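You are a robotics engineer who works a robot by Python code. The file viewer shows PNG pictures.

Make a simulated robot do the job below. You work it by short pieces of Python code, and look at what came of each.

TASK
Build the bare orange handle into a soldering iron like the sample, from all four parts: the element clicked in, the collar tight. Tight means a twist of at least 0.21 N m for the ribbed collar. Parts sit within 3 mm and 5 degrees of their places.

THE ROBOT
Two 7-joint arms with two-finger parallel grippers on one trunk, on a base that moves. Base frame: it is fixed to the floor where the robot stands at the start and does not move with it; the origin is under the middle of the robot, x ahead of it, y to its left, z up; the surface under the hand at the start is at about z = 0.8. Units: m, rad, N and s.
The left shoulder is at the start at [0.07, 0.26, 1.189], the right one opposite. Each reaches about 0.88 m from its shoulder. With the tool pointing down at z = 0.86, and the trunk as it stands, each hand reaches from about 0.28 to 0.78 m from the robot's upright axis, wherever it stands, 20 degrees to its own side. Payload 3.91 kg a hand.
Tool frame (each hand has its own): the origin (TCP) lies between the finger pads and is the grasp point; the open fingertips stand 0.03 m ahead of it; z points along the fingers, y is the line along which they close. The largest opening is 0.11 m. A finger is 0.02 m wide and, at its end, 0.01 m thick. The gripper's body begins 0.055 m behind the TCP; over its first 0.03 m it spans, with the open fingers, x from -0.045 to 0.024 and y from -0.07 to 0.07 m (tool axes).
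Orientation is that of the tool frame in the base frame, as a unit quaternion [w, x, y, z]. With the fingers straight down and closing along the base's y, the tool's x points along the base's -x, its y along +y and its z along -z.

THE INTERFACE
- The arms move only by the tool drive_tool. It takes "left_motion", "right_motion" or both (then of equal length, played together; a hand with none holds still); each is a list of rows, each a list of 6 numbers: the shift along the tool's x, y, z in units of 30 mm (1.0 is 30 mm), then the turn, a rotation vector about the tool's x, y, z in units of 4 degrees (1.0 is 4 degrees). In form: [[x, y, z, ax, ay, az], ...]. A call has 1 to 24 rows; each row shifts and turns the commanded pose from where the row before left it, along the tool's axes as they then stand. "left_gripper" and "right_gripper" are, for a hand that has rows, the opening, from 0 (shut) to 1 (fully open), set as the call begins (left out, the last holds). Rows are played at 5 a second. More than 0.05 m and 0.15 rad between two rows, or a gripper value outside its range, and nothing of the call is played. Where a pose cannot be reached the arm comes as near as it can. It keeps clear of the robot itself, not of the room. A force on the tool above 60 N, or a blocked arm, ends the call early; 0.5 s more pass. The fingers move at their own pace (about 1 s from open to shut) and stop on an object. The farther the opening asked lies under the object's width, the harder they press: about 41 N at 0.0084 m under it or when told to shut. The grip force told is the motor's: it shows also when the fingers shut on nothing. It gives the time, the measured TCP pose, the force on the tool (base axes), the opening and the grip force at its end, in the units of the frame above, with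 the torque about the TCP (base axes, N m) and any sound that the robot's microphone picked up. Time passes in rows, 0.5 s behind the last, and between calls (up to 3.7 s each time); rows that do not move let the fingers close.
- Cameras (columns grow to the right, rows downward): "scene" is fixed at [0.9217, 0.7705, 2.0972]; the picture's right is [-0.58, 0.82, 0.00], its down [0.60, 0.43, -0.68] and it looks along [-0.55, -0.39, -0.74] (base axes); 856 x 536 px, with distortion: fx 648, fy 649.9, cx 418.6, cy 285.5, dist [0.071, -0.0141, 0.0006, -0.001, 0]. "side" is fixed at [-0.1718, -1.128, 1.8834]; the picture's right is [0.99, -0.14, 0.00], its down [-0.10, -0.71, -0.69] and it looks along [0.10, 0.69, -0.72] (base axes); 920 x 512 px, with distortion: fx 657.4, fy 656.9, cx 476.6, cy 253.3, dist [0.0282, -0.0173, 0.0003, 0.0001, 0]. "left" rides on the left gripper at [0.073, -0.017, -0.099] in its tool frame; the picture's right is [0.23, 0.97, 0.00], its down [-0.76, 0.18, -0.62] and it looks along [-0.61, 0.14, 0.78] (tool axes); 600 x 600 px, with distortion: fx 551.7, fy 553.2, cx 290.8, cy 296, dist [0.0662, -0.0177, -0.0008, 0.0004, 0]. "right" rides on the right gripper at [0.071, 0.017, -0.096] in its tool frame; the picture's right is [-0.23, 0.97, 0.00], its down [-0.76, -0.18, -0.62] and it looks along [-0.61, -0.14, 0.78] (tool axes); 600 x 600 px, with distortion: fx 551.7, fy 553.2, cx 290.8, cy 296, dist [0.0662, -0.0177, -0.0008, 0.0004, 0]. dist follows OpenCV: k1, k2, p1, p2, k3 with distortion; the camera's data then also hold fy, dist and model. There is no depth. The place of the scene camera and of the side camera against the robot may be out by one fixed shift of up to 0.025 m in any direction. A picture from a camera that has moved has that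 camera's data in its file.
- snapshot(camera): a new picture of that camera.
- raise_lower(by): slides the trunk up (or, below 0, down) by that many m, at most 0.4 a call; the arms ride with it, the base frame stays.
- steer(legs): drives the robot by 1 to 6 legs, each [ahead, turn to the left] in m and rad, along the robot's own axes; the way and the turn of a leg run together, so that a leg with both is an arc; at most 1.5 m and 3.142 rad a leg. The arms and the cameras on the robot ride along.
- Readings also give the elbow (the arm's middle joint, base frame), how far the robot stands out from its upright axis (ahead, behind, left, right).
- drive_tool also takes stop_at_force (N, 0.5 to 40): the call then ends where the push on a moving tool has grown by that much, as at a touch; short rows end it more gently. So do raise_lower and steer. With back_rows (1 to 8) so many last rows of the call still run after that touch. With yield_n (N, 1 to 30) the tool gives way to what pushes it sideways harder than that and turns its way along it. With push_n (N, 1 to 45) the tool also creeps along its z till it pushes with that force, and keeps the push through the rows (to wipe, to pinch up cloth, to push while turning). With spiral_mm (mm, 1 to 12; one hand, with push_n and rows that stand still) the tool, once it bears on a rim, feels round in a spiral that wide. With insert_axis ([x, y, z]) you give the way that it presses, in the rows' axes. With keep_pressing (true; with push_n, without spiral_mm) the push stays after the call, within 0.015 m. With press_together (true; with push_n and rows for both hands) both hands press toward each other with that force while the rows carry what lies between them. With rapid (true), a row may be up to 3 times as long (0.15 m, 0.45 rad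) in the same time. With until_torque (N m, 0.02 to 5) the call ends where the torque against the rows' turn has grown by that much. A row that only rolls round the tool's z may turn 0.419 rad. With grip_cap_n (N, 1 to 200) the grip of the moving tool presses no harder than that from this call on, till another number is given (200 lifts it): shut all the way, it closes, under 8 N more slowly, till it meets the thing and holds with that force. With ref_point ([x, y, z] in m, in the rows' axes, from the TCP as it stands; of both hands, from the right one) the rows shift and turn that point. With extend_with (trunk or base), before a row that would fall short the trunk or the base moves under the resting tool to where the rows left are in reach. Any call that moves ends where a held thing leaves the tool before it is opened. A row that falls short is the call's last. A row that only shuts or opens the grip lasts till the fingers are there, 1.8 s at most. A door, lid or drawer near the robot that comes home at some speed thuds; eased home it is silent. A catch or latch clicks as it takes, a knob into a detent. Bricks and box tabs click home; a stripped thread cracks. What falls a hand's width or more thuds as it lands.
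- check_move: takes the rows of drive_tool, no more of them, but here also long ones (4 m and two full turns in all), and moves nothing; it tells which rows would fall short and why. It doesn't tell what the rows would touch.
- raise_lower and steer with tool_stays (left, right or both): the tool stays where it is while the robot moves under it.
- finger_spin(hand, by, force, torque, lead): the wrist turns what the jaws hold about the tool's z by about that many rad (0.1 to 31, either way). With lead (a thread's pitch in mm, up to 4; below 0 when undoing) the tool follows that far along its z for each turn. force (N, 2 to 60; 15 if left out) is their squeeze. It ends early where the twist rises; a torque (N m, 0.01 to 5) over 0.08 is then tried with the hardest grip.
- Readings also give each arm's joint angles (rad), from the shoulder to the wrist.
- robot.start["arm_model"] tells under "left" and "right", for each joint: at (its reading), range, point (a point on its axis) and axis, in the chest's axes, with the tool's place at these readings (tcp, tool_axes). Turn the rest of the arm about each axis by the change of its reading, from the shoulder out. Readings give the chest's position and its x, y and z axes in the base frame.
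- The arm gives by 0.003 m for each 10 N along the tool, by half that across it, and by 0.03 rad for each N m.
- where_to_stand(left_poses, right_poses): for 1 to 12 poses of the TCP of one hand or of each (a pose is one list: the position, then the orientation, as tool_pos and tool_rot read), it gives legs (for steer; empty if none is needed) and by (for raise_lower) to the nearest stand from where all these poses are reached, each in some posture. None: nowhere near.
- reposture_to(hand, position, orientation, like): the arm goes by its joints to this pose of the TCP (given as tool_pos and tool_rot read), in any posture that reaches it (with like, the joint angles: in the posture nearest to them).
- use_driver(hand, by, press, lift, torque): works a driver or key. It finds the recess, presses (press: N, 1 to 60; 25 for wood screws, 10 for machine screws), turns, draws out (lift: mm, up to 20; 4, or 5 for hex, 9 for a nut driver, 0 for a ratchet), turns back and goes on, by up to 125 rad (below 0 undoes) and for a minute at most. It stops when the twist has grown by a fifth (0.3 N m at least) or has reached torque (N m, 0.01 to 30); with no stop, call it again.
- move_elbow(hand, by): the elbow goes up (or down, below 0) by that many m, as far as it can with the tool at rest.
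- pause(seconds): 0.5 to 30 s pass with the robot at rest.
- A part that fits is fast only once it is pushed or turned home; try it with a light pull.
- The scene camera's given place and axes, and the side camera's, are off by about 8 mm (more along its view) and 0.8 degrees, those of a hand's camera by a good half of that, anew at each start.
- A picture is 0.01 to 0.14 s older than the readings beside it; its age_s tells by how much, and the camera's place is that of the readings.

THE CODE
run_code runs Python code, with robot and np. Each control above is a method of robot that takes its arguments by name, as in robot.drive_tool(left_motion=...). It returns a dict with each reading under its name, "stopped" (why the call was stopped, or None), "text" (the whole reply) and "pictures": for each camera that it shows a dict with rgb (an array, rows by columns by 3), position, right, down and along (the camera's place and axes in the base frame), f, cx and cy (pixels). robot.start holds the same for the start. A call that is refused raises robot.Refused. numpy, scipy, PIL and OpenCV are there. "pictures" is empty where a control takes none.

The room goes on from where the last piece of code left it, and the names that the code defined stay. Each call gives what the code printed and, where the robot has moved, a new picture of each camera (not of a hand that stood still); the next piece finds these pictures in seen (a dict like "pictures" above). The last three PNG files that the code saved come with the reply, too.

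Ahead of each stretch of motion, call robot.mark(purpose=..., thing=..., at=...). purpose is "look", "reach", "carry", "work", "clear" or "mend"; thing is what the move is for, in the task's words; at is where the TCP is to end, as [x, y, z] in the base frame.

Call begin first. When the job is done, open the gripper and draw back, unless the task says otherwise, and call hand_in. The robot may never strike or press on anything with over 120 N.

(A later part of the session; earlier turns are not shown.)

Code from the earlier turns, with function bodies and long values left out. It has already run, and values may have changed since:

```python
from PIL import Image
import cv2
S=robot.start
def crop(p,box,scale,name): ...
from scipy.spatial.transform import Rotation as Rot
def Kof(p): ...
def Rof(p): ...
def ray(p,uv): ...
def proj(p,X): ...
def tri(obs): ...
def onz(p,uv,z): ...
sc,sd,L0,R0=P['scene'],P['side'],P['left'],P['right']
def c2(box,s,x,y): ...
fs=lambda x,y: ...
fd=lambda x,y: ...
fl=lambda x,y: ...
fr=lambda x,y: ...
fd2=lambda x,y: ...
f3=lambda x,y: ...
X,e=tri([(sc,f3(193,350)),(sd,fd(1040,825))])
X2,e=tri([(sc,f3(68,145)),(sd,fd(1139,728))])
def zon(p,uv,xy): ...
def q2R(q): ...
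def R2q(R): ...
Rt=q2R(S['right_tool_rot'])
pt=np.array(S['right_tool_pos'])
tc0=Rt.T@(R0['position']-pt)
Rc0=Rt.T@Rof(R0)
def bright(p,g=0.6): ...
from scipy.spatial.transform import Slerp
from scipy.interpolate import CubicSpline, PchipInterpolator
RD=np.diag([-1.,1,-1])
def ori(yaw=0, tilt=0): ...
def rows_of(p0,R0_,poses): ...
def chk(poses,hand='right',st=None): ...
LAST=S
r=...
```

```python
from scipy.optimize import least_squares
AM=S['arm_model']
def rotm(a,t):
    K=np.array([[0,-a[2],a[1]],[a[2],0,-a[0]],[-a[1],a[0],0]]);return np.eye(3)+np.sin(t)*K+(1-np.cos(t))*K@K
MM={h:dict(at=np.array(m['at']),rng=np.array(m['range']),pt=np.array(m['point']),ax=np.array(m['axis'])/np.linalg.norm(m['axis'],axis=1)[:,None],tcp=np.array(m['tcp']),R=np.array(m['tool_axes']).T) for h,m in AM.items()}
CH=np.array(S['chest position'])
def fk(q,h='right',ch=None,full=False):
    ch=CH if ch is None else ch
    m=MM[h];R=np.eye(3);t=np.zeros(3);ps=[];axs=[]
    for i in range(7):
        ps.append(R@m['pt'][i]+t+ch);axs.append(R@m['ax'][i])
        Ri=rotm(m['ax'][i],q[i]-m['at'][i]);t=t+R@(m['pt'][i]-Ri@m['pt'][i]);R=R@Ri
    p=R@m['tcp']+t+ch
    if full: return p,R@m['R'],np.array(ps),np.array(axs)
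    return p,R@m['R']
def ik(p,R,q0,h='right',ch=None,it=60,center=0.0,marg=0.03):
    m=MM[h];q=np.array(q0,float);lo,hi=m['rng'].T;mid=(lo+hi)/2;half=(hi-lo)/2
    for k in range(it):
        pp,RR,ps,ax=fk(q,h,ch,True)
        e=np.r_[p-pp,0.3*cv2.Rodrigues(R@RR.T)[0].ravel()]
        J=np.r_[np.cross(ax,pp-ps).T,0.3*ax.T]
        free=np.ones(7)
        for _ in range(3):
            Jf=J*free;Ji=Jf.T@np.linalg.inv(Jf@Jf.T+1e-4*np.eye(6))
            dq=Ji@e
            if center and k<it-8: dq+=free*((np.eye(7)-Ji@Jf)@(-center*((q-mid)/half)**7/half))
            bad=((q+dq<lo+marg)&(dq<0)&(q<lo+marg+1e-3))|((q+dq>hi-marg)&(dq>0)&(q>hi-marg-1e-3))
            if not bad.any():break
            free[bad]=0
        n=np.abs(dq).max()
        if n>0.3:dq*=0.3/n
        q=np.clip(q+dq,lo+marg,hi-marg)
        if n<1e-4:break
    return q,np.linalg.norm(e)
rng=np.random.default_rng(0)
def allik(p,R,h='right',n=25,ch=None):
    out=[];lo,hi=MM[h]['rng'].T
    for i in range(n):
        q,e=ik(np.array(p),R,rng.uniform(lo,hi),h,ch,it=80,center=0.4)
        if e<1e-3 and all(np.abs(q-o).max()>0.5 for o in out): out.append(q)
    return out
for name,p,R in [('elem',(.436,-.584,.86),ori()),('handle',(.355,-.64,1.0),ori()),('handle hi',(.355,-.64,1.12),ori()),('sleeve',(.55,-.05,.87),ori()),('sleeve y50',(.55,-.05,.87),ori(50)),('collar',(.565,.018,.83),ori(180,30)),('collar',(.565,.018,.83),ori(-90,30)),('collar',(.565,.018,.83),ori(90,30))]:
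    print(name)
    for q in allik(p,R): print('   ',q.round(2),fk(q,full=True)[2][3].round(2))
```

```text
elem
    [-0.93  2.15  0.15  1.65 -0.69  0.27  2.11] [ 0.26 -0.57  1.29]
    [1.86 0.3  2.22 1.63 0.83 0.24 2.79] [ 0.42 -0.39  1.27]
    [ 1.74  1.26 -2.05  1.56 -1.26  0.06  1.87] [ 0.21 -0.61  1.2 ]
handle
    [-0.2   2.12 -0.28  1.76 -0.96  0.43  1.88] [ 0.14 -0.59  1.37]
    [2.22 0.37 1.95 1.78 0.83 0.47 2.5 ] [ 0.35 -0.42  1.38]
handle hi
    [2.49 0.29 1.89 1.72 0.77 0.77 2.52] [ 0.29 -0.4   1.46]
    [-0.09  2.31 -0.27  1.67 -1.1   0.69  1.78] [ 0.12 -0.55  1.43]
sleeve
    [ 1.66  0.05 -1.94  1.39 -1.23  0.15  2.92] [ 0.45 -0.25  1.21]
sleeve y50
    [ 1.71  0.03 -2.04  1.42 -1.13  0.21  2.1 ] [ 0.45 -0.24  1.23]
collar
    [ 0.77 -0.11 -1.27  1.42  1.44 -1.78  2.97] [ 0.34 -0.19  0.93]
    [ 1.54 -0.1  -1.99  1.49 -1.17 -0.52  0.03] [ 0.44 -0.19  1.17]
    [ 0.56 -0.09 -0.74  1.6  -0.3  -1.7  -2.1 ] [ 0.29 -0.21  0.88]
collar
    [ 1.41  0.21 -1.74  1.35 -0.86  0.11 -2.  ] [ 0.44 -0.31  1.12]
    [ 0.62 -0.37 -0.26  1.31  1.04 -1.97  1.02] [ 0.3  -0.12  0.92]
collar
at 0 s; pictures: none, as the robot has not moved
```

```python
def Rz(d): return Rot.from_euler('z',d,degrees=True).as_matrix()
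def grip_pose(X,yaw,tilt,g=0.018):
    R=ori(yaw,tilt); return (np.array(X)-R@np.array([0,0,g]),R)
def emu(poses,beta,dz):
    ps=[(Rz(-beta)@np.array(p)-[0,0,dz],Rz(-beta)@R) for p,R in poses]
    return robot.check_move(right_motion=rows_of(S['right_tool_pos'],q2R(S['right_tool_rot']),ps))['text'][:170]
H=np.array([.355,-.64,.94])
for beta in (25,35,45):
  for dz in (-0.05,0,0.1):
    a=[((.436,-.584,.86),ori()),((.355,-.64,.99),ori()),((.355,-.64,1.1),ori()),((.42,-.35,1.08),ori(20)),((.55,-.05,.98),ori(45)),((.55,-.05,.87),ori(45)),((.55,-.05,.98),ori(45)),((.42,-.35,1.1),ori(45)),((.355,-.64,1.13),ori(45))]
    b=[((.355,-.64,1.1),ori(45)),grip_pose((.42,-.35,1.05),120,15),grip_pose((.565,.018,.9),200,30),grip_pose((.565,.018,.81),200,30),grip_pose((.45,-.35,1.06),220,30),grip_pose(H+[0,0,.12],240,30)]+[grip_pose(H,y,30) for y in range(240,-1,-20)]
    print(beta,dz,emu(a,beta,dz));print('      ',emu(b,beta,dz))
```

```text
25 -0.05 every row is in reach
       right hand would fall short: row 2, 3, 4, 5, 6 (row 2: joint 2, 4 at its end (1 is at the shoulder); short by 0.045 m and 0.192 rad; another posture of the arm reaches th
25 0 right hand would fall short: row 6 (row 6: joint 1, 2 at its end (1 is at the shoulder); short by 0.03 m and 0.0 rad; another posture of the arm reaches the last pose; wi
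       right hand would fall short: row 2, 3, 4, 5, 6 (row 2: joint 2, 4 at its end (1 is at the shoulder); short by 0.072 m and 0.314 rad; another posture of the arm reaches th
25 0.1 right hand would fall short: row 5, 6, 7 (row 5: joint 1, 2 at its end (1 is at the shoulder); short by 0.013 m and 0.017 rad; another posture of the arm reaches the last
       right hand would fall short: row 2, 3, 4, 5, 6 (row 2: joint 4 at its end (1 is at the shoulder); short by 0.086 m and 0.384 rad; another posture of the arm reaches the l
35 -0.05 right hand would fall short: row 4, 5, 6, 7, 8, 9 (row 4: joint 2, 5 at its end (1 is at the shoulder); short by 0.096 m and 0.105 rad; another posture of the arm reaches
       right hand would fall short: row 1, 2, 3, 4, 5, 6, 7, 8, 9, 10, 11, 12, 13, 14, 15, 16, 17, 18, 19 (row 1: joint 2, 5 at its end (1 is at the shoulder); short by 0.096 m 
35 0 right hand would fall short: row 5, 8, 9 (row 5: joint 2, 4 at its end (1 is at the shoulder); short by 0.315 m and 0.401 rad; another posture of the arm reaches the last
       right hand would fall short: row 2, 3, 4, 5, 6, 7, 8, 9, 10, 11, 12, 13, 14, 15, 16, 17, 18 (row 2: joint 2, 5 at its end (1 is at the shoulder); short by 0.247 m and 1.0
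35 0.1 right hand would fall short: row 5, 6, 7, 8, 9 (row 5: joint 2, 4 at its end (1 is at the shoulder); short by 0.335 m and 0.419 rad; another posture of the arm reaches th
       right hand would fall short: row 2, 3, 4, 5, 6 (row 2: joint 4 at its end (1 is at the shoulder); short by 0.082 m and 0.367 rad; another posture of the arm reaches the l
45 -0.05 right hand would fall short: row 5, 6, 7, 8 (row 5: joint 2, 5 at its end (1 is at the shoulder); short by 0.317 m and 0.401 rad; another posture of the arm reaches the l
       right hand would fall short: row 1, 2, 3, 4, 5, 6, 7, 8, 9, 10, 11, 12, 13, 14, 15, 16, 17, 18, 19 (row 1: joint 2, 5 at its end (1 is at the shoulder); short by 0.296 m 
45 0 right hand would fall short: row 5, 6, 7, 8 (row 5: joint 2, 4 at its end (1 is at the shoulder); short by 0.323 m and 0.401 rad; another posture of the arm reaches the l
       right hand would fall short: row 1, 2, 3, 4, 5, 6, 7, 8, 9, 10, 11, 12, 13, 14, 15, 16, 17, 18 (row 1: joint 2, 5 at its end (1 is at the shoulder); short by 0.267 m and 
45 0.1 right hand would fall short: row 5, 6, 8, 9 (row 5: joint 4 at its end (1 is at the shoulder); short by 0.316 m and 0.401 rad; another posture of the arm reaches the last
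       right hand would fall short: row 1, 2, 3, 4, 5, 9, 10, 11, 12, 13, 14 (row 1: joint 2, 5 at its end (1 is at the shoulder); short by 0.219 m and 0.0 rad; another posture
at 0 s; pictures: scene, side
```

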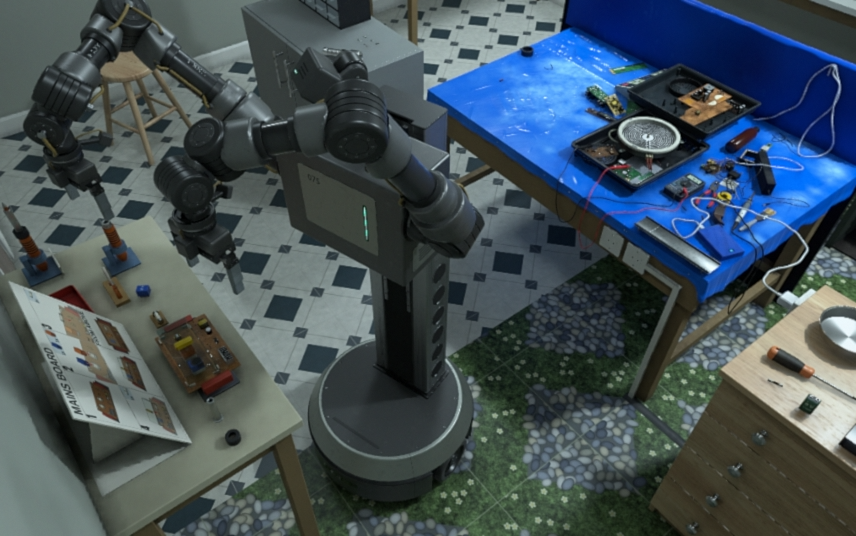

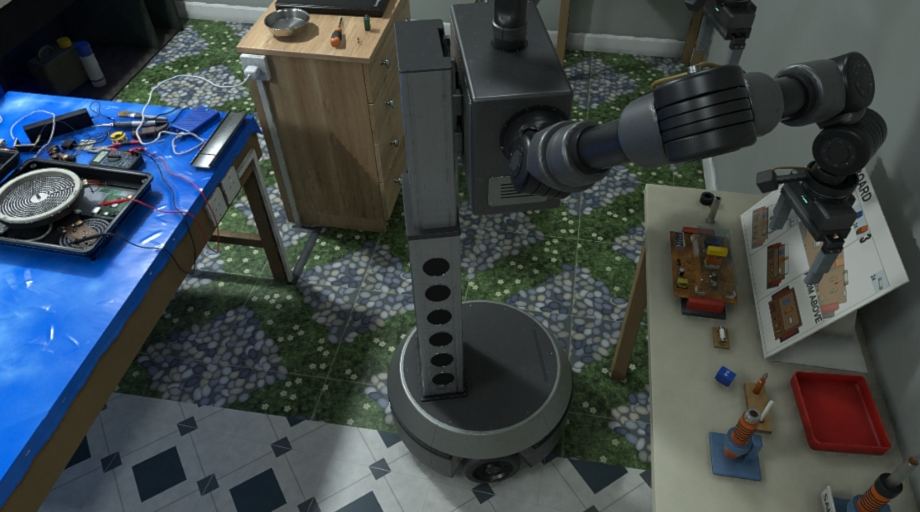

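```python
from scipy.optimize import minimize
def best(p,R,q0,h='right',ch=None):
    lo,hi=MM[h]['rng'].T
    def eq(x):
        pp,RR=fk(x[:7],h,ch);return np.r_[pp-p,0.3*cv2.Rodrigues(RR@R.T)[0].ravel()]
    def jq(x):
        pp,RR,ps,ax=fk(x[:7],h,ch,True);return np.c_[np.r_[np.cross(ax,pp-ps).T,0.3*ax.T],np.zeros(6)]
    q,e=ik(p,R,q0,h,ch,marg=-0.4)
    A=np.r_[np.c_[np.eye(7),-np.ones(7)],np.c_[-np.eye(7),-np.ones(7)]];b=np.r_[-lo,hi]
    r=minimize(lambda x:-x[7]+0.01*np.sum((x[:7]-q0)**2),np.r_[q,-0.4],jac=lambda x:np.r_[0.02*(x[:7]-q0),-1],constraints=[dict(type='eq',fun=eq,jac=jq),dict(type='ineq',fun=lambda x:A@x+b,jac=lambda x:A)],method='SLSQP',options=dict(maxiter=60,ftol=1e-5))
    return r.x[:7],(r.x[7] if np.abs(eq(r.x)).max()<1e-3 else -9)
def run(poses,q,beta,dz,show=False):
    out=[]
    for p,R in poses:
        q1,m=best(Rz(-beta)@np.array(p)-[0,0,dz],Rz(-beta)@R,np.array(q)); out.append(m)
        if m>-1:q=q1
        if show: print(q1.round(2),round(m,2))
    return np.array(out).round(2),q
a=[((.436,-.584,.86),ori()),((.436,-.584,1.0),ori()),((.355,-.64,.99),ori()),((.355,-.64,1.08),ori()),((.42,-.35,1.08),ori(20)),((.55,-.05,.98),ori(45)),((.55,-.05,.87),ori(45)),((.42,-.35,1.05),ori(45)),((.355,-.64,1.13),ori(45))]
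b=[grip_pose((.42,-.35,1.03),120,15),grip_pose((.565,.018,.9),200,30),grip_pose((.565,.018,.81),200,30),grip_pose((.45,-.35,1.0),220,30),grip_pose(H+[0,0,.12],240,30)]+[grip_pose(H,y,30) for y in range(240,-1,-30)]
for nm,q0 in [('B',[1.74,1.1,-2.05,1.56,-1.26,0.06,1.87]),('C',[1.86,0.3,2.22,1.63,0.83,0.24,2.79])]:
  for beta in (0,15):
    for dz in (0,0.1,0.2):
        m,q=run(a,q0,beta,dz); m2,q=run(b,q,beta,dz); print(nm,beta,dz,m,m2)
```

```text
B 0 0 [ 0.3   0.06 -0.16 -0.24  0.24  0.42  0.42  0.26 -0.26] [0.16 0.43 0.46 0.2  0.5  0.61 0.68 0.54 0.39 0.35 0.38 0.29 0.25 0.2 ]
B 0 0.1 [ 0.49  0.22  0.09 -0.14  0.29  0.42  0.4   0.3  -0.2 ] [0.16 0.46 0.53 0.26 0.59 0.68 0.8  0.63 0.49 0.29 0.11 0.07 0.05 0.03]
B 0 0.2 [ 0.65  0.41  0.42  0.13  0.34  0.4   0.35  0.36 -0.03] [ 0.26  0.53  0.49  0.42  0.68 -0.16  0.97  0.79  0.66  0.66  0.35  0.24  0.21  0.17]
B 15 0 [ 0.68  0.46  0.42  0.29  0.12 -0.12 -0.2   0.1   0.22] [-0.04 -0.24 -0.32  0.03 -0.53 -0.22 -0.08 -0.01 -0.04 -0.21 -0.41 -0.53 -0.6   0.43]
B 15 0.1 [ 0.57  0.62  0.58  0.44  0.09 -0.19 -0.31  0.1   0.36] [-0.03 -0.33 -0.45  0.11 -0.27 -0.09  0.09  0.16  0.17  0.04 -0.13 -0.21  0.45  0.35]
B 15 0.2 [0.84 0.78 0.76 0.6  0.16 0.45 0.51 0.21 0.52] [0.07 0.63 0.8  0.28 0.64 0.92 0.81 0.83 0.66 0.59 0.64 0.28 0.24 0.24]
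C 0 0 [ 0.27  0.35  0.54  0.52  0.14 -0.25 -0.25  0.15  0.53] [ 0.02 -0.44 -0.41  0.2   0.34  0.45  0.52  0.54  0.39  0.35  0.43  0.47  0.55  0.37]
C 0 0.1 [ 0.17  0.3   0.47  0.53  0.15 -0.25 -0.22  0.16  0.64] [ 0.02 -0.4  -0.34  0.25  0.47  0.28  0.36  0.39  0.42  0.47  0.48  0.47  0.56  0.26]
C 0 0.2 [ 0.04  0.21  0.35  0.46  0.16 -0.22 -0.15  0.16  0.57] [ 0.02 -0.33 -0.25  0.18  0.31  0.08  0.17  0.23  0.35  0.52  0.45  0.47  0.45  0.12]
C 15 0 [ 0.45  0.54  0.62  0.51  0.13 -0.1  -0.1   0.11  0.44] [-0.03 -0.29 -0.27  0.06  0.09  0.27  0.29  0.35  0.38  0.3   0.36  0.53  0.73  0.57]
C 15 0.1 [ 0.29  0.5   0.68  0.64  0.09 -0.1  -0.08  0.1   0.57] [-0.02 -0.27 -0.22  0.12  0.24  0.43  0.41  0.46  0.49  0.42  0.48  0.63  0.64  0.41]
C 15 0.2 [ 0.1   0.36  0.46  0.66  0.16 -0.08 -0.09  0.21  0.7 ] [ 0.1  -0.22 -0.15  0.19  0.4   0.48  0.56  0.56  0.5   0.33  0.11 -0.07 -0.24 -0.47]
at 0 s; pictures: none, as the robot has not moved
```

```python
VIEWS={}
def view(name,st,cams=('right',),n=6):
    for c in cams:
        ps=[robot.snapshot(camera=c)['pictures'][c] for _ in range(n)]
        p=dict(ps[-1]);p['rgb']=np.mean([x['rgb'] for x in ps],0).round().astype(np.uint8)
        p['tp']=np.array(st['right_tool_pos']);p['tR']=q2R(st['right_tool_rot']);p['gap']=st['right_finger_gap']
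        VIEWS[name if c=='right' else name+'_'+c]=p
    return VIEWS.get(name)
view('v0',S,('right','scene','side','left'))
CMD=[np.array(S['right_tool_pos']),q2R(S['right_tool_rot'])]
def path(wps,vmax=0.04,wmax=0.12,nmin=3,start=None):
    wps=[tuple(start or CMD)]+[(np.array(p,float),R) for p,R in wps]
    ps=np.array([w[0] for w in wps]);Rs=Rot.from_matrix([w[1] for w in wps])
    d=np.linalg.norm(np.diff(ps,axis=0),axis=1);a=(Rs[:-1].inv()*Rs[1:]).magnitude()
    s=np.r_[0,np.cumsum(np.maximum(np.maximum(d/vmax,a/wmax),1e-3))]
    f=PchipInterpolator(s,ps);g=Slerp(s,Rs)
    n=max(nmin,int(np.ceil(s[-1])))
    while True:
        k=np.arange(n)+.5;v=np.minimum(1,np.minimum(k+.3,n-k+.1)/2.5);u=np.clip(np.cumsum(v)/v.sum()*s[-1],0,s[-1])
        poses=list(zip(f(u),g(u).as_matrix()));r=np.array(rows_of(*wps[0],poses))
        if np.linalg.norm(r[:,:3],axis=1).max()*.03<=min(.049,vmax*1.2) and np.radians(np.linalg.norm(r[:,3:],axis=1).max()*4)<=min(.148,wmax*1.2): return poses
        n+=1
def report(r):
    skip=('left_','stands out','chest axes')
    print('\n'.join(l for l in r['text'].split('\n') if not l.startswith(skip)));print('stopped:',r['stopped'])
def play(poses,grip=None,quiet=False,**kw):
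    global LAST
    rows=rows_of(*CMD,poses)
    if grip is not None: kw['right_gripper']=grip
    r=robot.drive_tool(right_motion=rows,**kw);LAST=r
    if r['stopped'] or 'push_n' in kw or 'yield_n' in kw: CMD[:]=[np.array(r['right_tool_pos']),q2R(r['right_tool_rot'])]
    else: CMD[:]=[np.array(poses[-1][0]),poses[-1][1]]
    if not quiet: report(r)
    return r
robot.mark(purpose='reach',thing='element',at=[0.436,-0.584,0.865])
ps=path([((.435,-.57,1.0),ori()),((.436,-.584,.925),ori())]);print(len(ps))
r=play(ps,grip=0.3)
v1=view('v1',r,('right','scene','side'))
crop(bright(v1),(0,0,600,450),2,'a.png')
```

```text
8
time_s: 2.1
right_tool_pos: [0.4375, -0.5857, 0.9258]
right_tool_rot: [-0.001, 0.0, 1.0, 0.001]
right_force: [-0.1, 0.2, 0.2]
right_torque: [0.02, 0.0, -0.01]
right_finger_gap: 0.0329
right_grip_force: 0.1
right_joint angles: [-0.759, 2.108, 0.216, 1.67, -0.923, 0.325, 2.044]
right_elbow: [0.2289, -0.5801, 1.3125]
right joints allow a turn about the tool's z of: [1.047, -5.411]
trunk travel left (down, up): [-0.699, 0.241]
robot x, y, heading: [-0.0028, 0.0018, -0.0]
chest position: [0.0007, 0.0001, 1.1872]
stopped: None
at 2 s; pictures: scene, right, side, a.png
```

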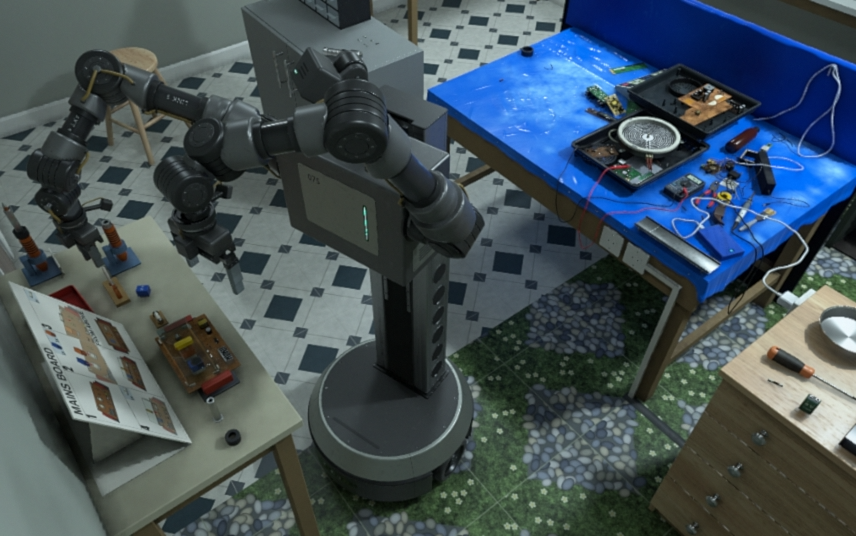

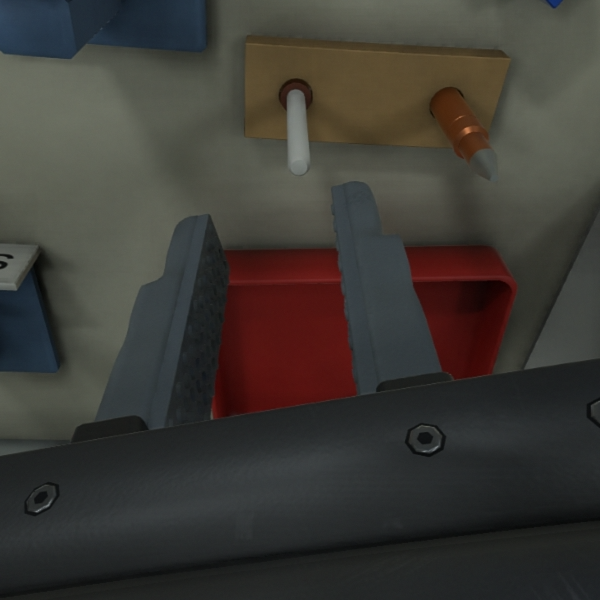

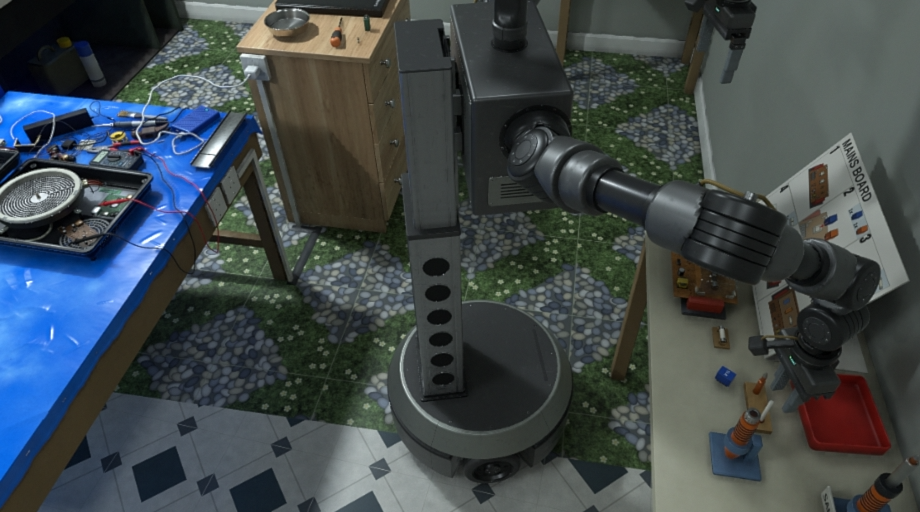

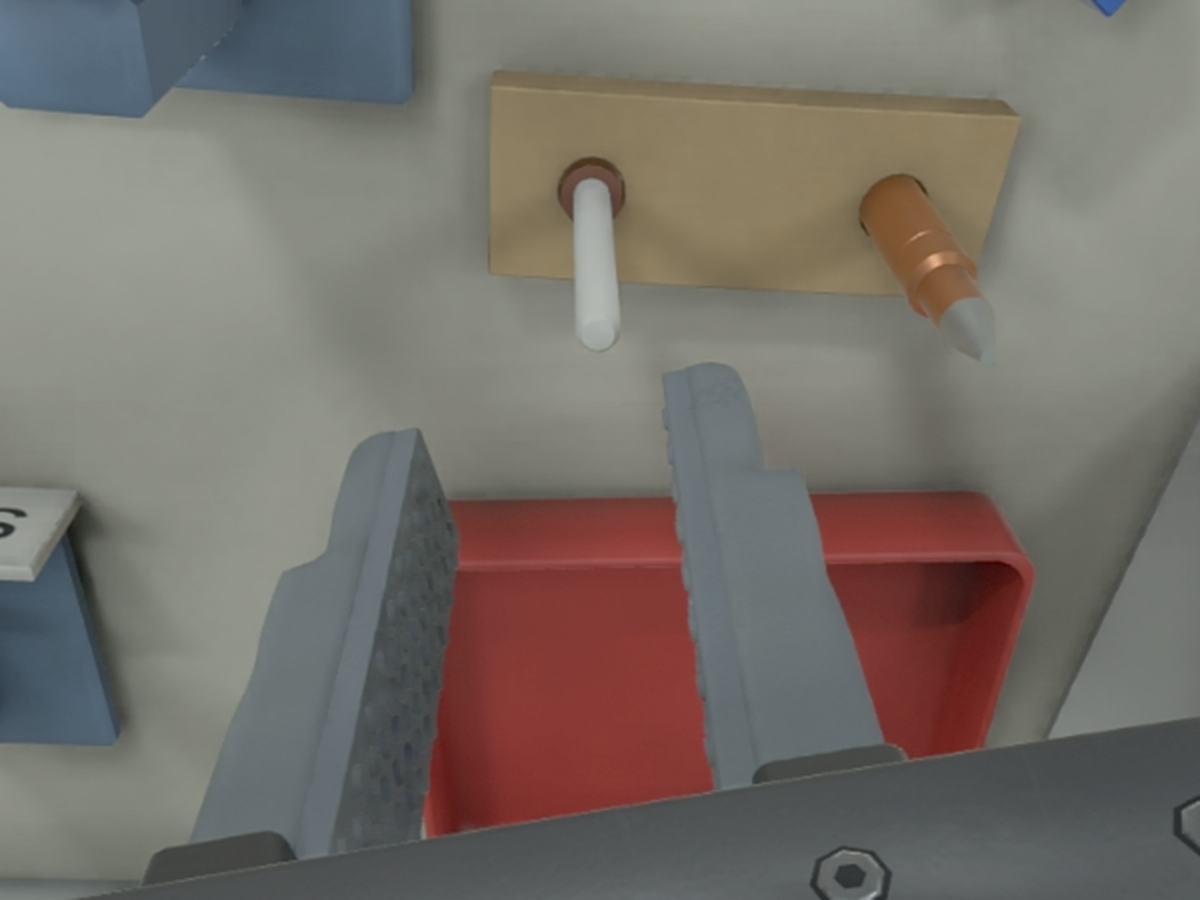

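```python
def toolpose(p):
    R=Rof(p)@Rc0.T; return np.array(p['position'])-R@tc0,R
for p in (r['pictures']['right'],v1,seen['right'],robot.snapshot(camera='right')['pictures']['right']):
    t,R=toolpose(p);print(t,np.degrees(Rot.from_matrix(R@RD.T).as_rotvec()),p['age_s'])
def view(name,cams=('right',),n=6):
    for c in cams:
        ps=[robot.snapshot(camera=c)['pictures'][c] for _ in range(n)]
        p=dict(ps[-1]);p['rgb']=np.mean([x['rgb'] for x in ps],0).round().astype(np.uint8)
        if c=='right': p['tp'],p['tR']=toolpose(p);p['gap']=LAST['right_finger_gap']
        VIEWS[name if c=='right' else name+'_'+c]=p
    return VIEWS.get(name)
old=v1
v1=view('v1',('right','scene','side'));print(np.abs(old['rgb'].astype(int)-v1['rgb']).mean())
v0=VIEWS['v0']
from PIL import ImageDraw
def tiles(items,name,half=12,s=10,cols=5,g=0.6):
    n=len(items);W=(2*half+1)*s;im=Image.new('RGB',(cols*(W+4),((n-1)//cols+1)*(W+4)))
    for i,(p,uv) in enumerate(items):
        M=np.array([[1/s,0,uv[0]-(W-1)/2/s],[0,1/s,uv[1]-(W-1)/2/s]])
        t=cv2.warpAffine(p['rgb'].astype(np.float32),M,(W,W),flags=cv2.INTER_CUBIC|cv2.WARP_INVERSE_MAP,borderMode=cv2.BORDER_REPLICATE)
        t=((t-t.min())/(t.max()-t.min())*255).astype(np.uint8);t=Image.fromarray(t);d=ImageDraw.Draw(t);c=(W-1)/2
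        for a in (-1,1): d.line([c+a*8,c,c+a*20,c],fill=(0,255,0));d.line([c,c+a*8,c,c+a*20],fill=(0,255,0))
        d.text((2,2),f'{i} {uv[0]:.1f},{uv[1]:.1f}',fill=(255,255,0));im.paste(t,((i%cols)*(W+4),(i//cols)*(W+4)))
    im.save(name)
tiles([(v0,(80.5,241)),(v0,(110,292)),(v0,(477.5,154)),(v0,(478.5,221)),(v0,(582,196.5)),(v1,(208.5,214)),(v1,(229,267)),(v1,(331.5,187)),(v1,(400,235)),(v1,(140.5,286))],'a.png',half=11)
tiles([(v0,(108,5.5)),(v0,(244,15.7)),(v0,(243.7,66.5)),(v0,(118.8,58)),(v0,(209.5,67)),(v1,(245,42.5)),(v1,(510,57.5)),(v1,(244,136.5)),(v1,(298.5,167)),(v1,(490,179)),(v0,(137.7,34)),(v1,(295.3,94.5)),(v0,(25,214)),(v1,(58,372)),(v0,(89,7)),(v1,(205,51)),(v0,(8,128)),(v1,(39,245)),(v0,(217.5,39.2)),(v1,(447,103))],'b.png',half=11)
```

```text
Traceback (most recent call last):
  File "code11", line 4, in <module>
    for p in (r['pictures']['right'],v1,seen['right'],robot.snapshot(camera='right')['pictures']['right']):
              ~~~~~~~~~~~~~^^^^^^^^^
KeyError: 'right'
at 2 s; pictures: none, as the robot has not moved
```

```python
print(r['pictures'].keys())
for p in (v1,seen['right'],robot.snapshot(camera='right')['pictures']['right']):
    t,R=toolpose(p);print(t,np.degrees(Rot.from_matrix(R@RD.T).as_rotvec()),p['age_s'])
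def view(name,cams=('right',),n=6):
    for c in cams:
        ps=[robot.snapshot(camera=c)['pictures'][c] for _ in range(n)]
        p=dict(ps[-1]);p['rgb']=np.mean([x['rgb'] for x in ps],0).round().astype(np.uint8)
        if c=='right': p['tp'],p['tR']=toolpose(p);p['gap']=LAST['right_finger_gap']
        VIEWS[name if c=='right' else name+'_'+c]=p
    return VIEWS.get(name)
old=v1
v1=view('v1',('right','scene','side'));print(np.abs(old['rgb'].astype(int)-v1['rgb']).mean())
v0=VIEWS['v0']
from PIL import ImageDraw
def tiles(items,name,half=12,s=10,cols=5,g=0.6):
    n=len(items);W=(2*half+1)*s;im=Image.new('RGB',(cols*(W+4),((n-1)//cols+1)*(W+4)))
    for i,(p,uv) in enumerate(items):
        M=np.array([[1/s,0,uv[0]-(W-1)/2/s],[0,1/s,uv[1]-(W-1)/2/s]])
        t=cv2.warpAffine(p['rgb'].astype(np.float32),M,(W,W),flags=cv2.INTER_CUBIC|cv2.WARP_INVERSE_MAP,borderMode=cv2.BORDER_REPLICATE)
        t=((t-t.min())/(t.max()-t.min())*255).astype(np.uint8);t=Image.fromarray(t);d=ImageDraw.Draw(t);c=(W-1)/2
        for a in (-1,1): d.line([c+a*8,c,c+a*20,c],fill=(0,255,0));d.line([c,c+a*8,c,c+a*20],fill=(0,255,0))
        d.text((2,2),f'{i} {uv[0]:.1f},{uv[1]:.1f}',fill=(255,255,0));im.paste(t,((i%cols)*(W+4),(i//cols)*(W+4)))
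    im.save(name)
tiles([(v0,(80.5,241)),(v0,(110,292)),(v0,(477.5,154)),(v0,(478.5,221)),(v0,(582,196.5)),(v1,(208.5,214)),(v1,(229,267)),(v1,(331.5,187)),(v1,(400,235)),(v1,(140.5,286))],'a.png',half=11)
tiles([(v0,(108,5.5)),(v0,(244,15.7)),(v0,(243.7,66.5)),(v0,(118.8,58)),(v0,(209.5,67)),(v1,(245,42.5)),(v1,(510,57.5)),(v1,(244,136.5)),(v1,(298.5,167)),(v1,(490,179)),(v0,(137.7,34)),(v1,(295.3,94.5)),(v0,(25,214)),(v1,(58,372)),(v0,(89,7)),(v1,(205,51)),(v0,(8,128)),(v1,(39,245)),(v0,(217.5,39.2)),(v1,(447,103))],'b.png',half=11)
```

```text
dict_keys([])
[ 0.437  -0.5839  0.9266] [0.1254 0.0777 0.0385] 0.071
[ 0.437  -0.5839  0.9266] [0.1254 0.0777 0.0385] 0.071
[ 0.437  -0.5839  0.9266] [0.1254 0.0777 0.0385] 0.071
0.4630990740740741
at 2 s; pictures: a.png, b.png
```

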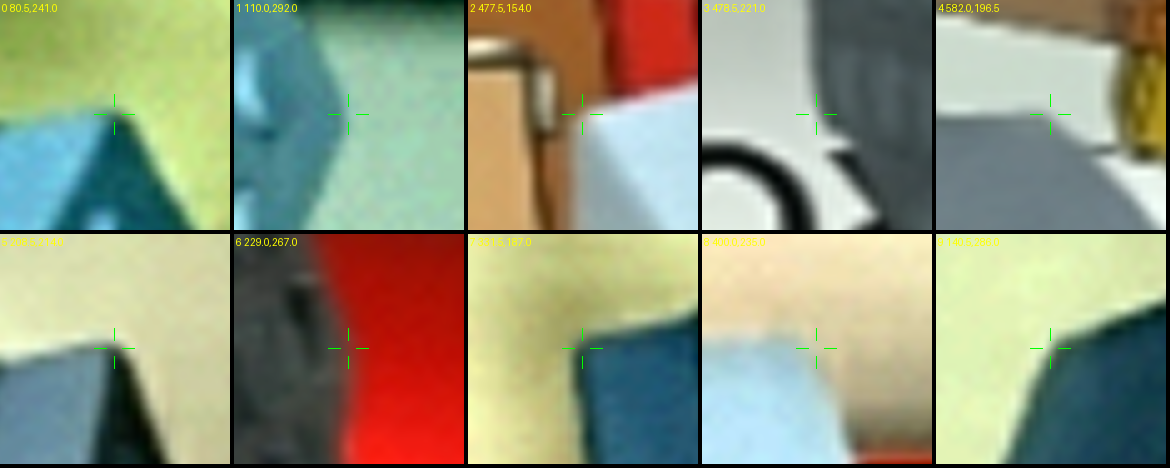

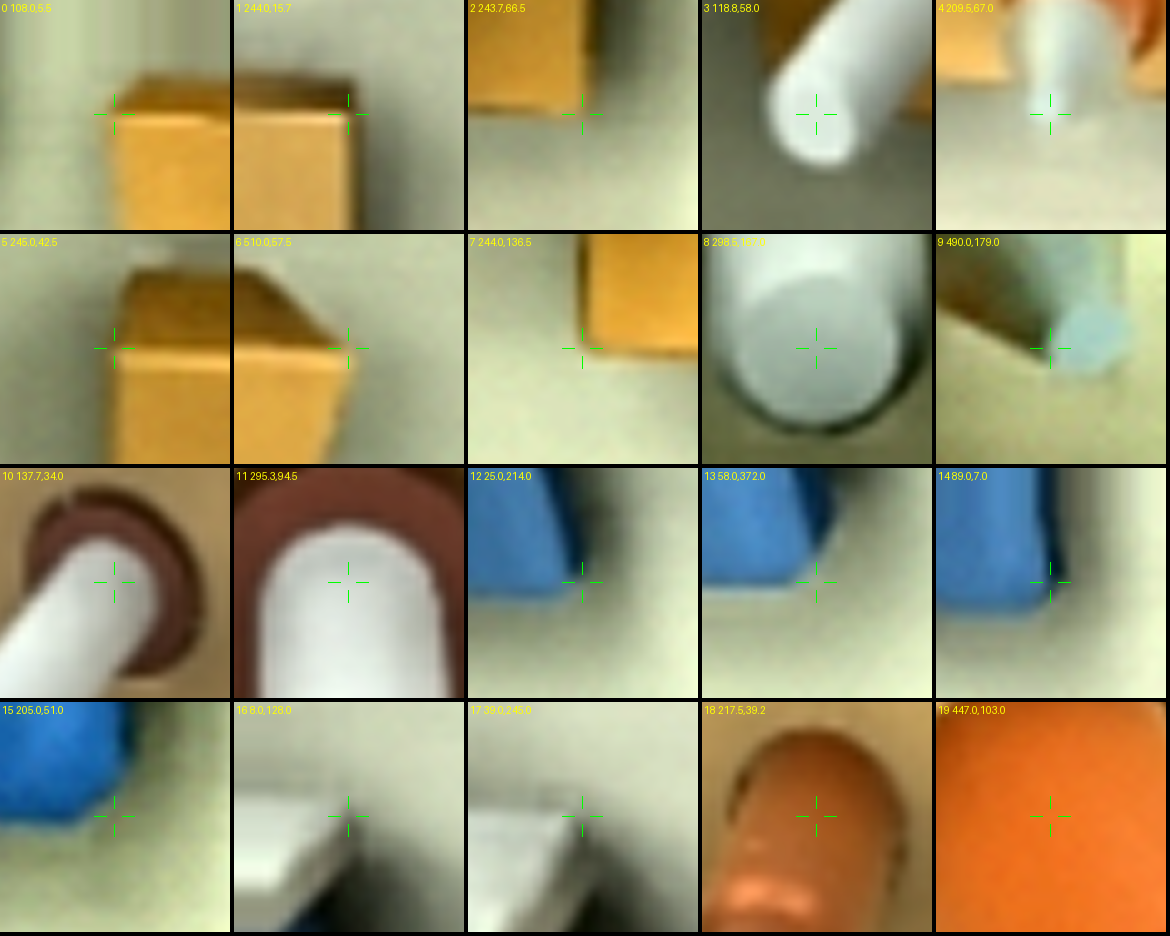

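```python
FING=[('v0',-1,1,(80.7,240.6)),('v0',-1,-1,(109.8,292.3)),('v0',1,1,(476.7,154)),('v0',1,-1,(478.4,221.3)),('v1',-1,1,(208.8,213.2)),('v1',-1,-1,(230.0,267.3)),('v1',1,1,(330.6,186.4))]
OBS={'rack1':{'v0':(107.6,5.6),'v1':(245,42.6)},'rack2':{'v0':(244.3,15.9),'v1':(510.6,58.3)},
'el_top':{'v0':(118.5,58.1),'v1':(298.4,167.3)},'tip_top':{'v0':(209.3,66.4),'v1':(494.2,178)},
'el_base':{'v0':(137.2,34.7),'v1':(295.4,97.5)},'sb':{'v0':(24.3,215.8),'v1':(58.3,372.5)},'hb':{'v0':(89.2,10.3),'v1':(205.7,52.2)},'sign':{'v0':(8.3,126.5),'v1':(38.6,244.6)},
'tip_base':{'v0':(217.6,39.5),'v1':(446.7,103.5)}}
CAL={}
def campose(p,dx=None):
    R=p['tR'];t=p['tp']
    if dx is not None: R=Rot.from_rotvec(dx[3:]).as_matrix()@R;t=t+dx[:3]
    q=dict(p);Rc=R@CAL['R'];q.update(position=t+R@CAL['t'],right=Rc[:,0],down=Rc[:,1],along=Rc[:,2],f=551.7*CAL['s'],fy=553.2*CAL['s']);return q
def toolcam(p=None):
    q=dict(p or v0);q['tR']=np.eye(3);q['tp']=np.zeros(3);return campose(q)
EXTRA=[]
def BA(verbose=True):
    vs=sorted({v for o in OBS.values() for v in o});ks=[k for k in OBS if len(OBS[k])>1]
    X0=[tri([(VIEWS[v],uv) for v,uv in OBS[k].items()])[0] for k in ks]
    def res(x,out=False):
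        CAL.update(t=tc0+x[:3],R=Rc0@Rot.from_rotvec(x[3:6]).as_matrix(),s=1+x[8])
        dv=x[9:9+6*len(vs)].reshape(-1,6);X=x[9+6*len(vs):].reshape(-1,3)
        cams={v:campose(VIEWS[v],d) for v,d in zip(vs,dv)};tcam=toolcam()
        e1=(proj(tcam,[[sx*(0.01+x[6]),sy*(VIEWS[v]['gap']/2+x[7]),0.03] for v,sy,sx,uv in FING])-np.array([f[3] for f in FING]))
        e2={}
        for v in vs:
            ii=[i for i,k in enumerate(ks) if v in OBS[k]]
            if ii: e2[v]=([ks[i] for i in ii],proj(cams[v],X[ii])-np.array([OBS[ks[i]][v] for i in ii]))
        if out: return e1,e2,dict(zip(ks,X)),dict(zip(vs,dv)),cams
        return np.r_[e1.ravel()/.5,np.concatenate([e[1].ravel() for e in e2.values()])/.5,x[:3]/.006,x[3:6]/.009,x[6]/.001,x[7]/.001,x[8]/.004,(dv/np.r_[[.0004]*3,[.0015]*3]).ravel()]
    x0=np.r_[np.zeros(9+6*len(vs)),np.ravel(X0)]
    s=least_squares(res,x0,x_scale=0.001,loss='soft_l1',f_scale=2);e1,e2,X,dv,cams=res(s.x,True)
    sd_=np.sqrt(np.diag(np.linalg.inv(s.jac.T@s.jac)))
    print('cal',s.x[:9],'\nsd ',sd_[:9],'cost',s.cost)
    if verbose:
        print(e1.round(1).tolist())
        for v in e2: print(v,dv[v],{k:tuple(e.round(1).tolist()) for k,e in zip(*e2[v]) if np.abs(e).max()>0.6})
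        for k in X: print(k,X[k])
    return X,cams
X,CAM=BA()
```

```text
cal [ 0.0102  0.0057 -0.0098  0.0024  0.0048  0.0051 -0.0002  0.0008 -0.0003] 
sd  [0.0005 0.0005 0.0007 0.0034 0.003  0.0019 0.0001 0.0001 0.0038] cost 17.225330668484624
[[-0.2, -0.8], [0.3, 0.1], [0.3, 0.5], [-0.1, -2.3], [0.1, -0.3], [-0.2, 1.5], [-0.2, 0.4]]
v0 [ 0.      0.     -0.      0.0005  0.      0.0001] {}
v1 [-0.     -0.      0.     -0.0003 -0.0001 -0.0001] {}
rack1 [ 0.4064 -0.5895  0.8121]
rack2 [ 0.4351 -0.4942  0.8126]
el_top [ 0.4285 -0.5755  0.8773]
tip_top [ 0.4464 -0.5182  0.8769]
el_base [ 0.4286 -0.5755  0.816 ]
sb [ 0.5527 -0.7431  0.8075]
hb [ 0.407  -0.6054  0.8085]
sign [ 0.4744 -0.7145  0.8017]
tip_base [ 0.4456 -0.5184  0.814 ]
at 2 s; pictures: none, as the robot has not moved
```

```python
def sync():
    t,R=toolpose(robot.snapshot(camera='right')['pictures']['right']);CMD[:]=[t,R];return t,R
def pose_txt(p,R=RD): return p['tp'],np.degrees(Rot.from_matrix(p['tR']@R.T).as_rotvec())
def circ(c,r,R=np.eye(3),n=72):
    a=np.linspace(0,2*np.pi,n);return np.array(c)+np.c_[r*np.cos(a),r*np.sin(a),0*a]@R.T
def overlay(cam,curves,box,s,name,g=0.7):
    im=Image.fromarray(bright(cam,g)).crop(box);im=im.resize((int(im.width*s),int(im.height*s)),Image.BICUBIC);d=ImageDraw.Draw(im)
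    cols=[(0,255,0),(255,255,0),(0,255,255),(255,0,255)]
    for i,c in enumerate(curves):
        for u in (proj(cam,c)+.5-box[:2])*s: d.ellipse([u[0]-.8,u[1]-.8,u[0]+.8,u[1]+.8],fill=cols[i%4])
    im.save(name)
sync()
r=play(path([((.4288,-.5758,.912),ori()),((.4285,-.5755,.877),ori())],vmax=0.015))
v2=view('v2');print(pose_txt(v2))
overlay(campose(v2),[circ(X['el_top'],.0035),circ(X['el_base'],.0035),circ(X['tip_top'],.001)],(100,0,600,400),2.4,'a.png')
```

```text
time_s: 3.6
right_tool_pos: [0.4303, -0.5761, 0.8749]
right_tool_rot: [0.001, 0.0, 1.0, -0.002]
right_force: [0.0, -0.4, 0.1]
right_torque: [-0.01, -0.05, -0.02]
right_finger_gap: 0.0329
right_grip_force: 0.1
right_joint angles: [-0.895, 2.086, 0.246, 1.693, -0.829, 0.227, 2.08]
right_elbow: [0.2397, -0.5871, 1.288]
right joints allow a turn about the tool's z of: [1.047, -5.411]
trunk travel left (down, up): [-0.699, 0.241]
robot x, y, heading: [-0.0028, 0.0018, -0.0]
chest position: [0.0007, 0.0001, 1.1872]
stopped: None
(array([ 0.4288, -0.5751,  0.8759]), array([-0.2672, -0.1182,  0.0294]))
at 4 s; pictures: scene, right, side, a.png
```

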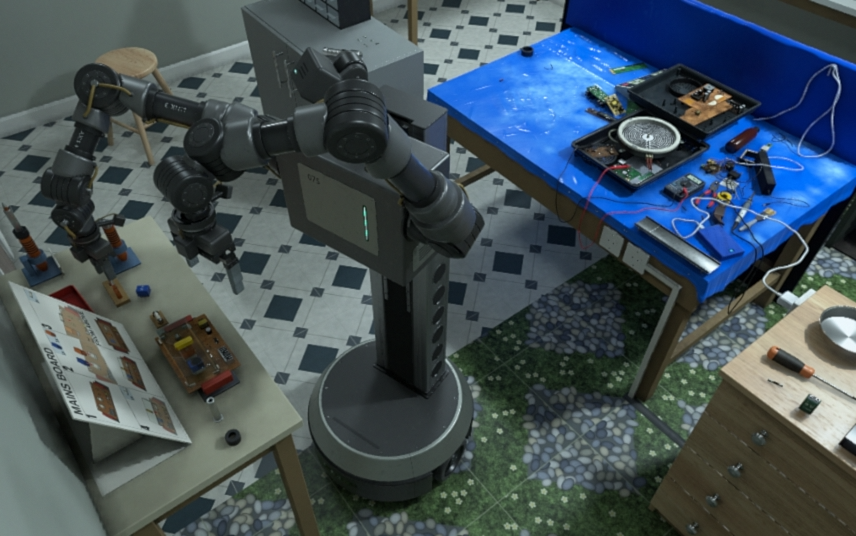

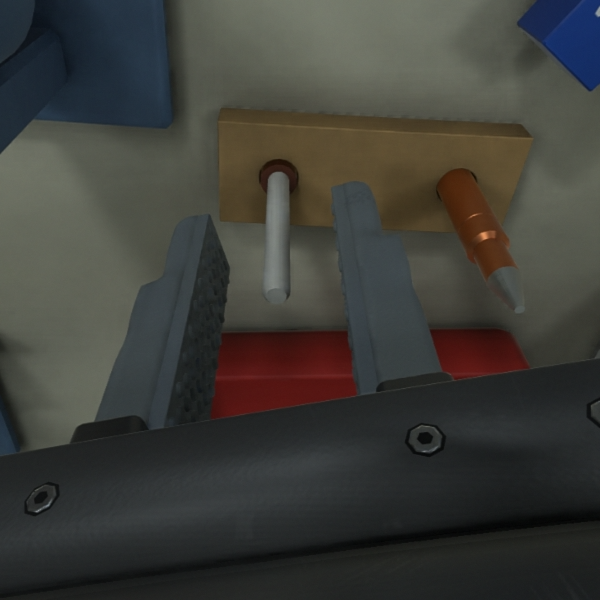

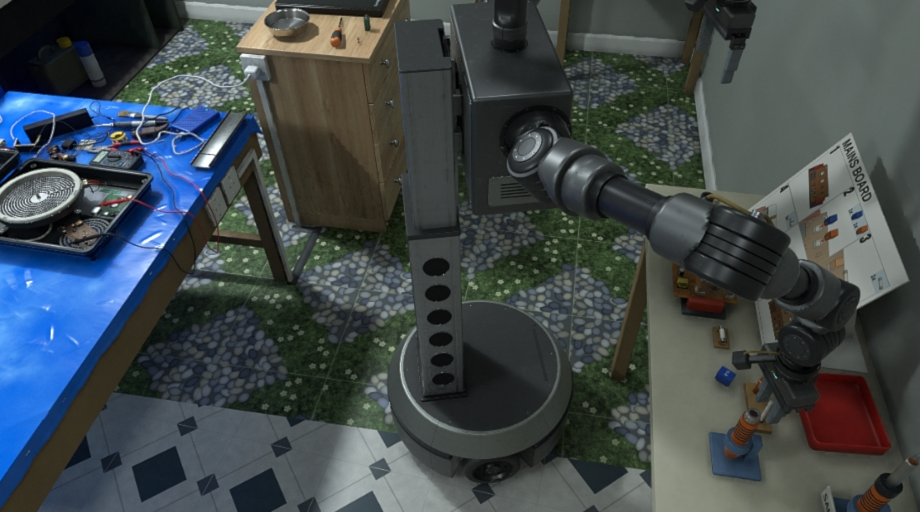

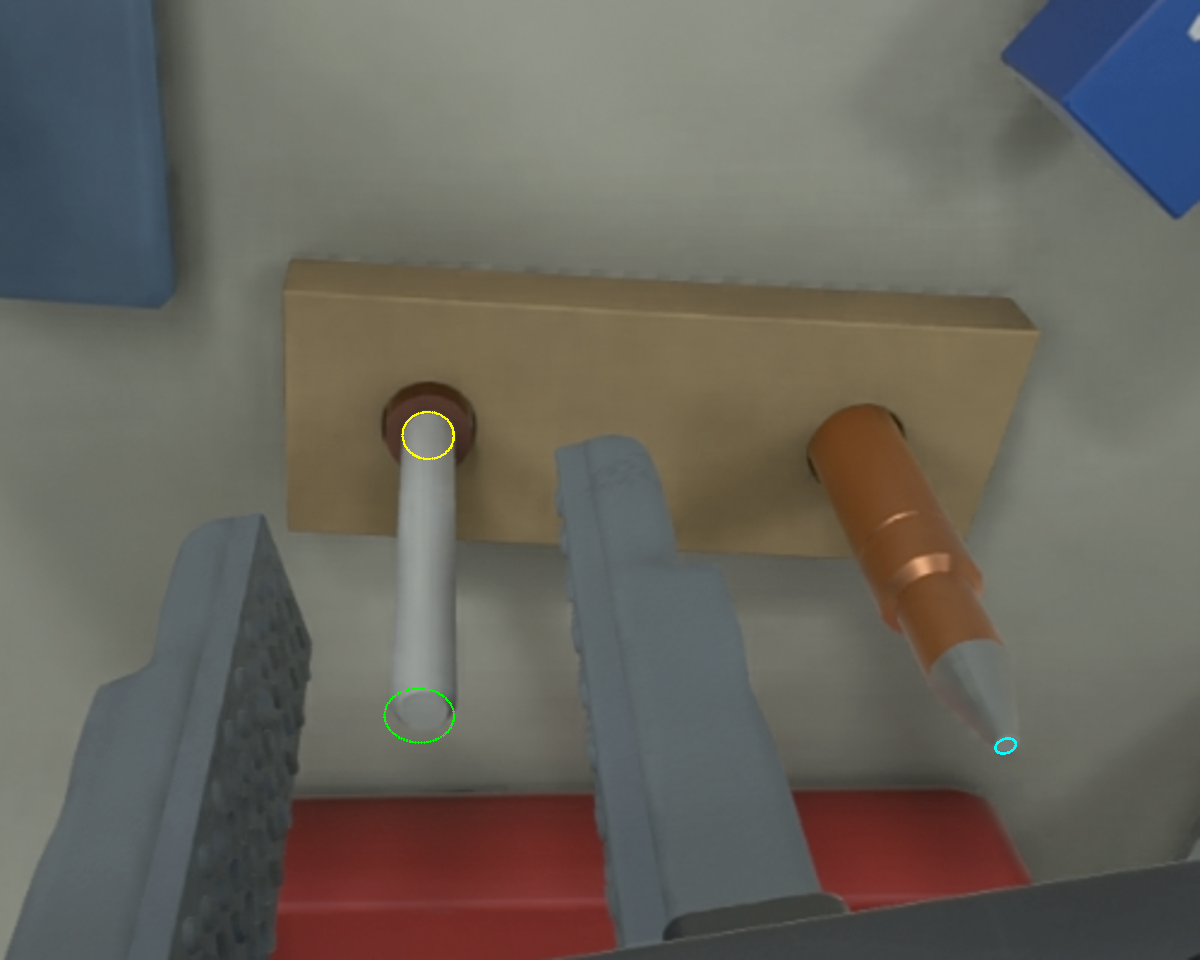

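```python
f2=lambda x,y:c2((100,0),2.4,x,y)
for k,uv in {'rack1':f2(284,291),'rack2':f2(1039,331),'el_top':f2(423,712),'tip_top':f2(1007,744),'el_base':f2(428.5,436),'hb':f2(169,307),'tip_base':f2(857,449)}.items(): OBS[k]['v2']=uv
OBS['rack3']={'v1':(243.6,137.3),'v2':f2(287,531)}
OBS['rack1b']={'v0':(110.5,1.5),'v1':(246.6,34.5),'v2':f2(290,260)}
OBS['rack2b']={'v0':(244.6,12),'v1':(500.5,49.7),'v2':f2(1011,298)}
X,CAM=BA()
robot.mark(purpose='reach',thing='element',at=[0.4285,-0.5755,0.877])
sync()
r=play([tuple(CMD)],grip=0.0,grip_cap_n=35)
v3=view('v3');print(pose_txt(v3))
crop(bright(v3),(180,120,400,400),4,'a.png')
```

```text
cal [ 0.0102  0.0056 -0.0098  0.0025  0.0056  0.0053 -0.0002  0.0008 -0.0004] 
sd  [0.0005 0.0005 0.0007 0.003  0.0026 0.0018 0.0001 0.0001 0.0038] cost 23.334049340341075
[[-0.3, -0.8], [0.3, 0.1], [0.2, 0.5], [-0.1, -2.4], [0.2, -0.3], [-0.2, 1.5], [-0.1, 0.4]]
v0 [ 0.      0.0001 -0.      0.0002  0.0001 -0.0001] {}
v1 [-0.0001  0.     -0.     -0.001   0.      0.    ] {'hb': (-1.0, -0.3)}
v2 [ 0.     -0.0001  0.      0.001  -0.0001  0.0001] {'hb': (0.8, 0.2)}
rack1 [ 0.4064 -0.5893  0.8124]
rack2 [ 0.4352 -0.4941  0.8119]
el_top [ 0.4287 -0.5754  0.8765]
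tip_top [ 0.4464 -0.5181  0.8768]
el_base [ 0.4285 -0.5754  0.8164]
sb [ 0.5527 -0.743   0.8075]
hb [ 0.4073 -0.6061  0.8064]
sign [ 0.4744 -0.7145  0.8015]
tip_base [ 0.4456 -0.5183  0.8139]
rack3 [ 0.4406 -0.6     0.8122]
rack1b [ 0.4057 -0.5891  0.8034]
rack2b [ 0.4348 -0.4944  0.8013]
time_s: 5.0
right_tool_pos: [0.4302, -0.5764, 0.875]
right_tool_rot: [0.001, 0.0, 1.0, -0.002]
right_force: [-0.1, 0.2, 0.2]
right_mean force: [-0.08, 0.02, -0.14]
right_torque: [0.02, -0.01, 0.02]
right_finger_gap: 0.0057
right_grip_force: 36.9
right_joint angles: [-0.894, 2.086, 0.244, 1.693, -0.829, 0.229, 2.08]
right_elbow: [0.2397, -0.5871, 1.288]
right joints allow a turn about the tool's z of: [1.047, -5.411]
trunk travel left (down, up): [-0.699, 0.241]
robot x, y, heading: [-0.0028, 0.0018, -0.0]
chest position: [0.0007, 0.0001, 1.1872]
stopped: None
(array([ 0.4287, -0.5753,  0.8761]), array([-0.2115, -0.1038,  0.0098]))
at 5 s; pictures: scene, right, side, a.png
```

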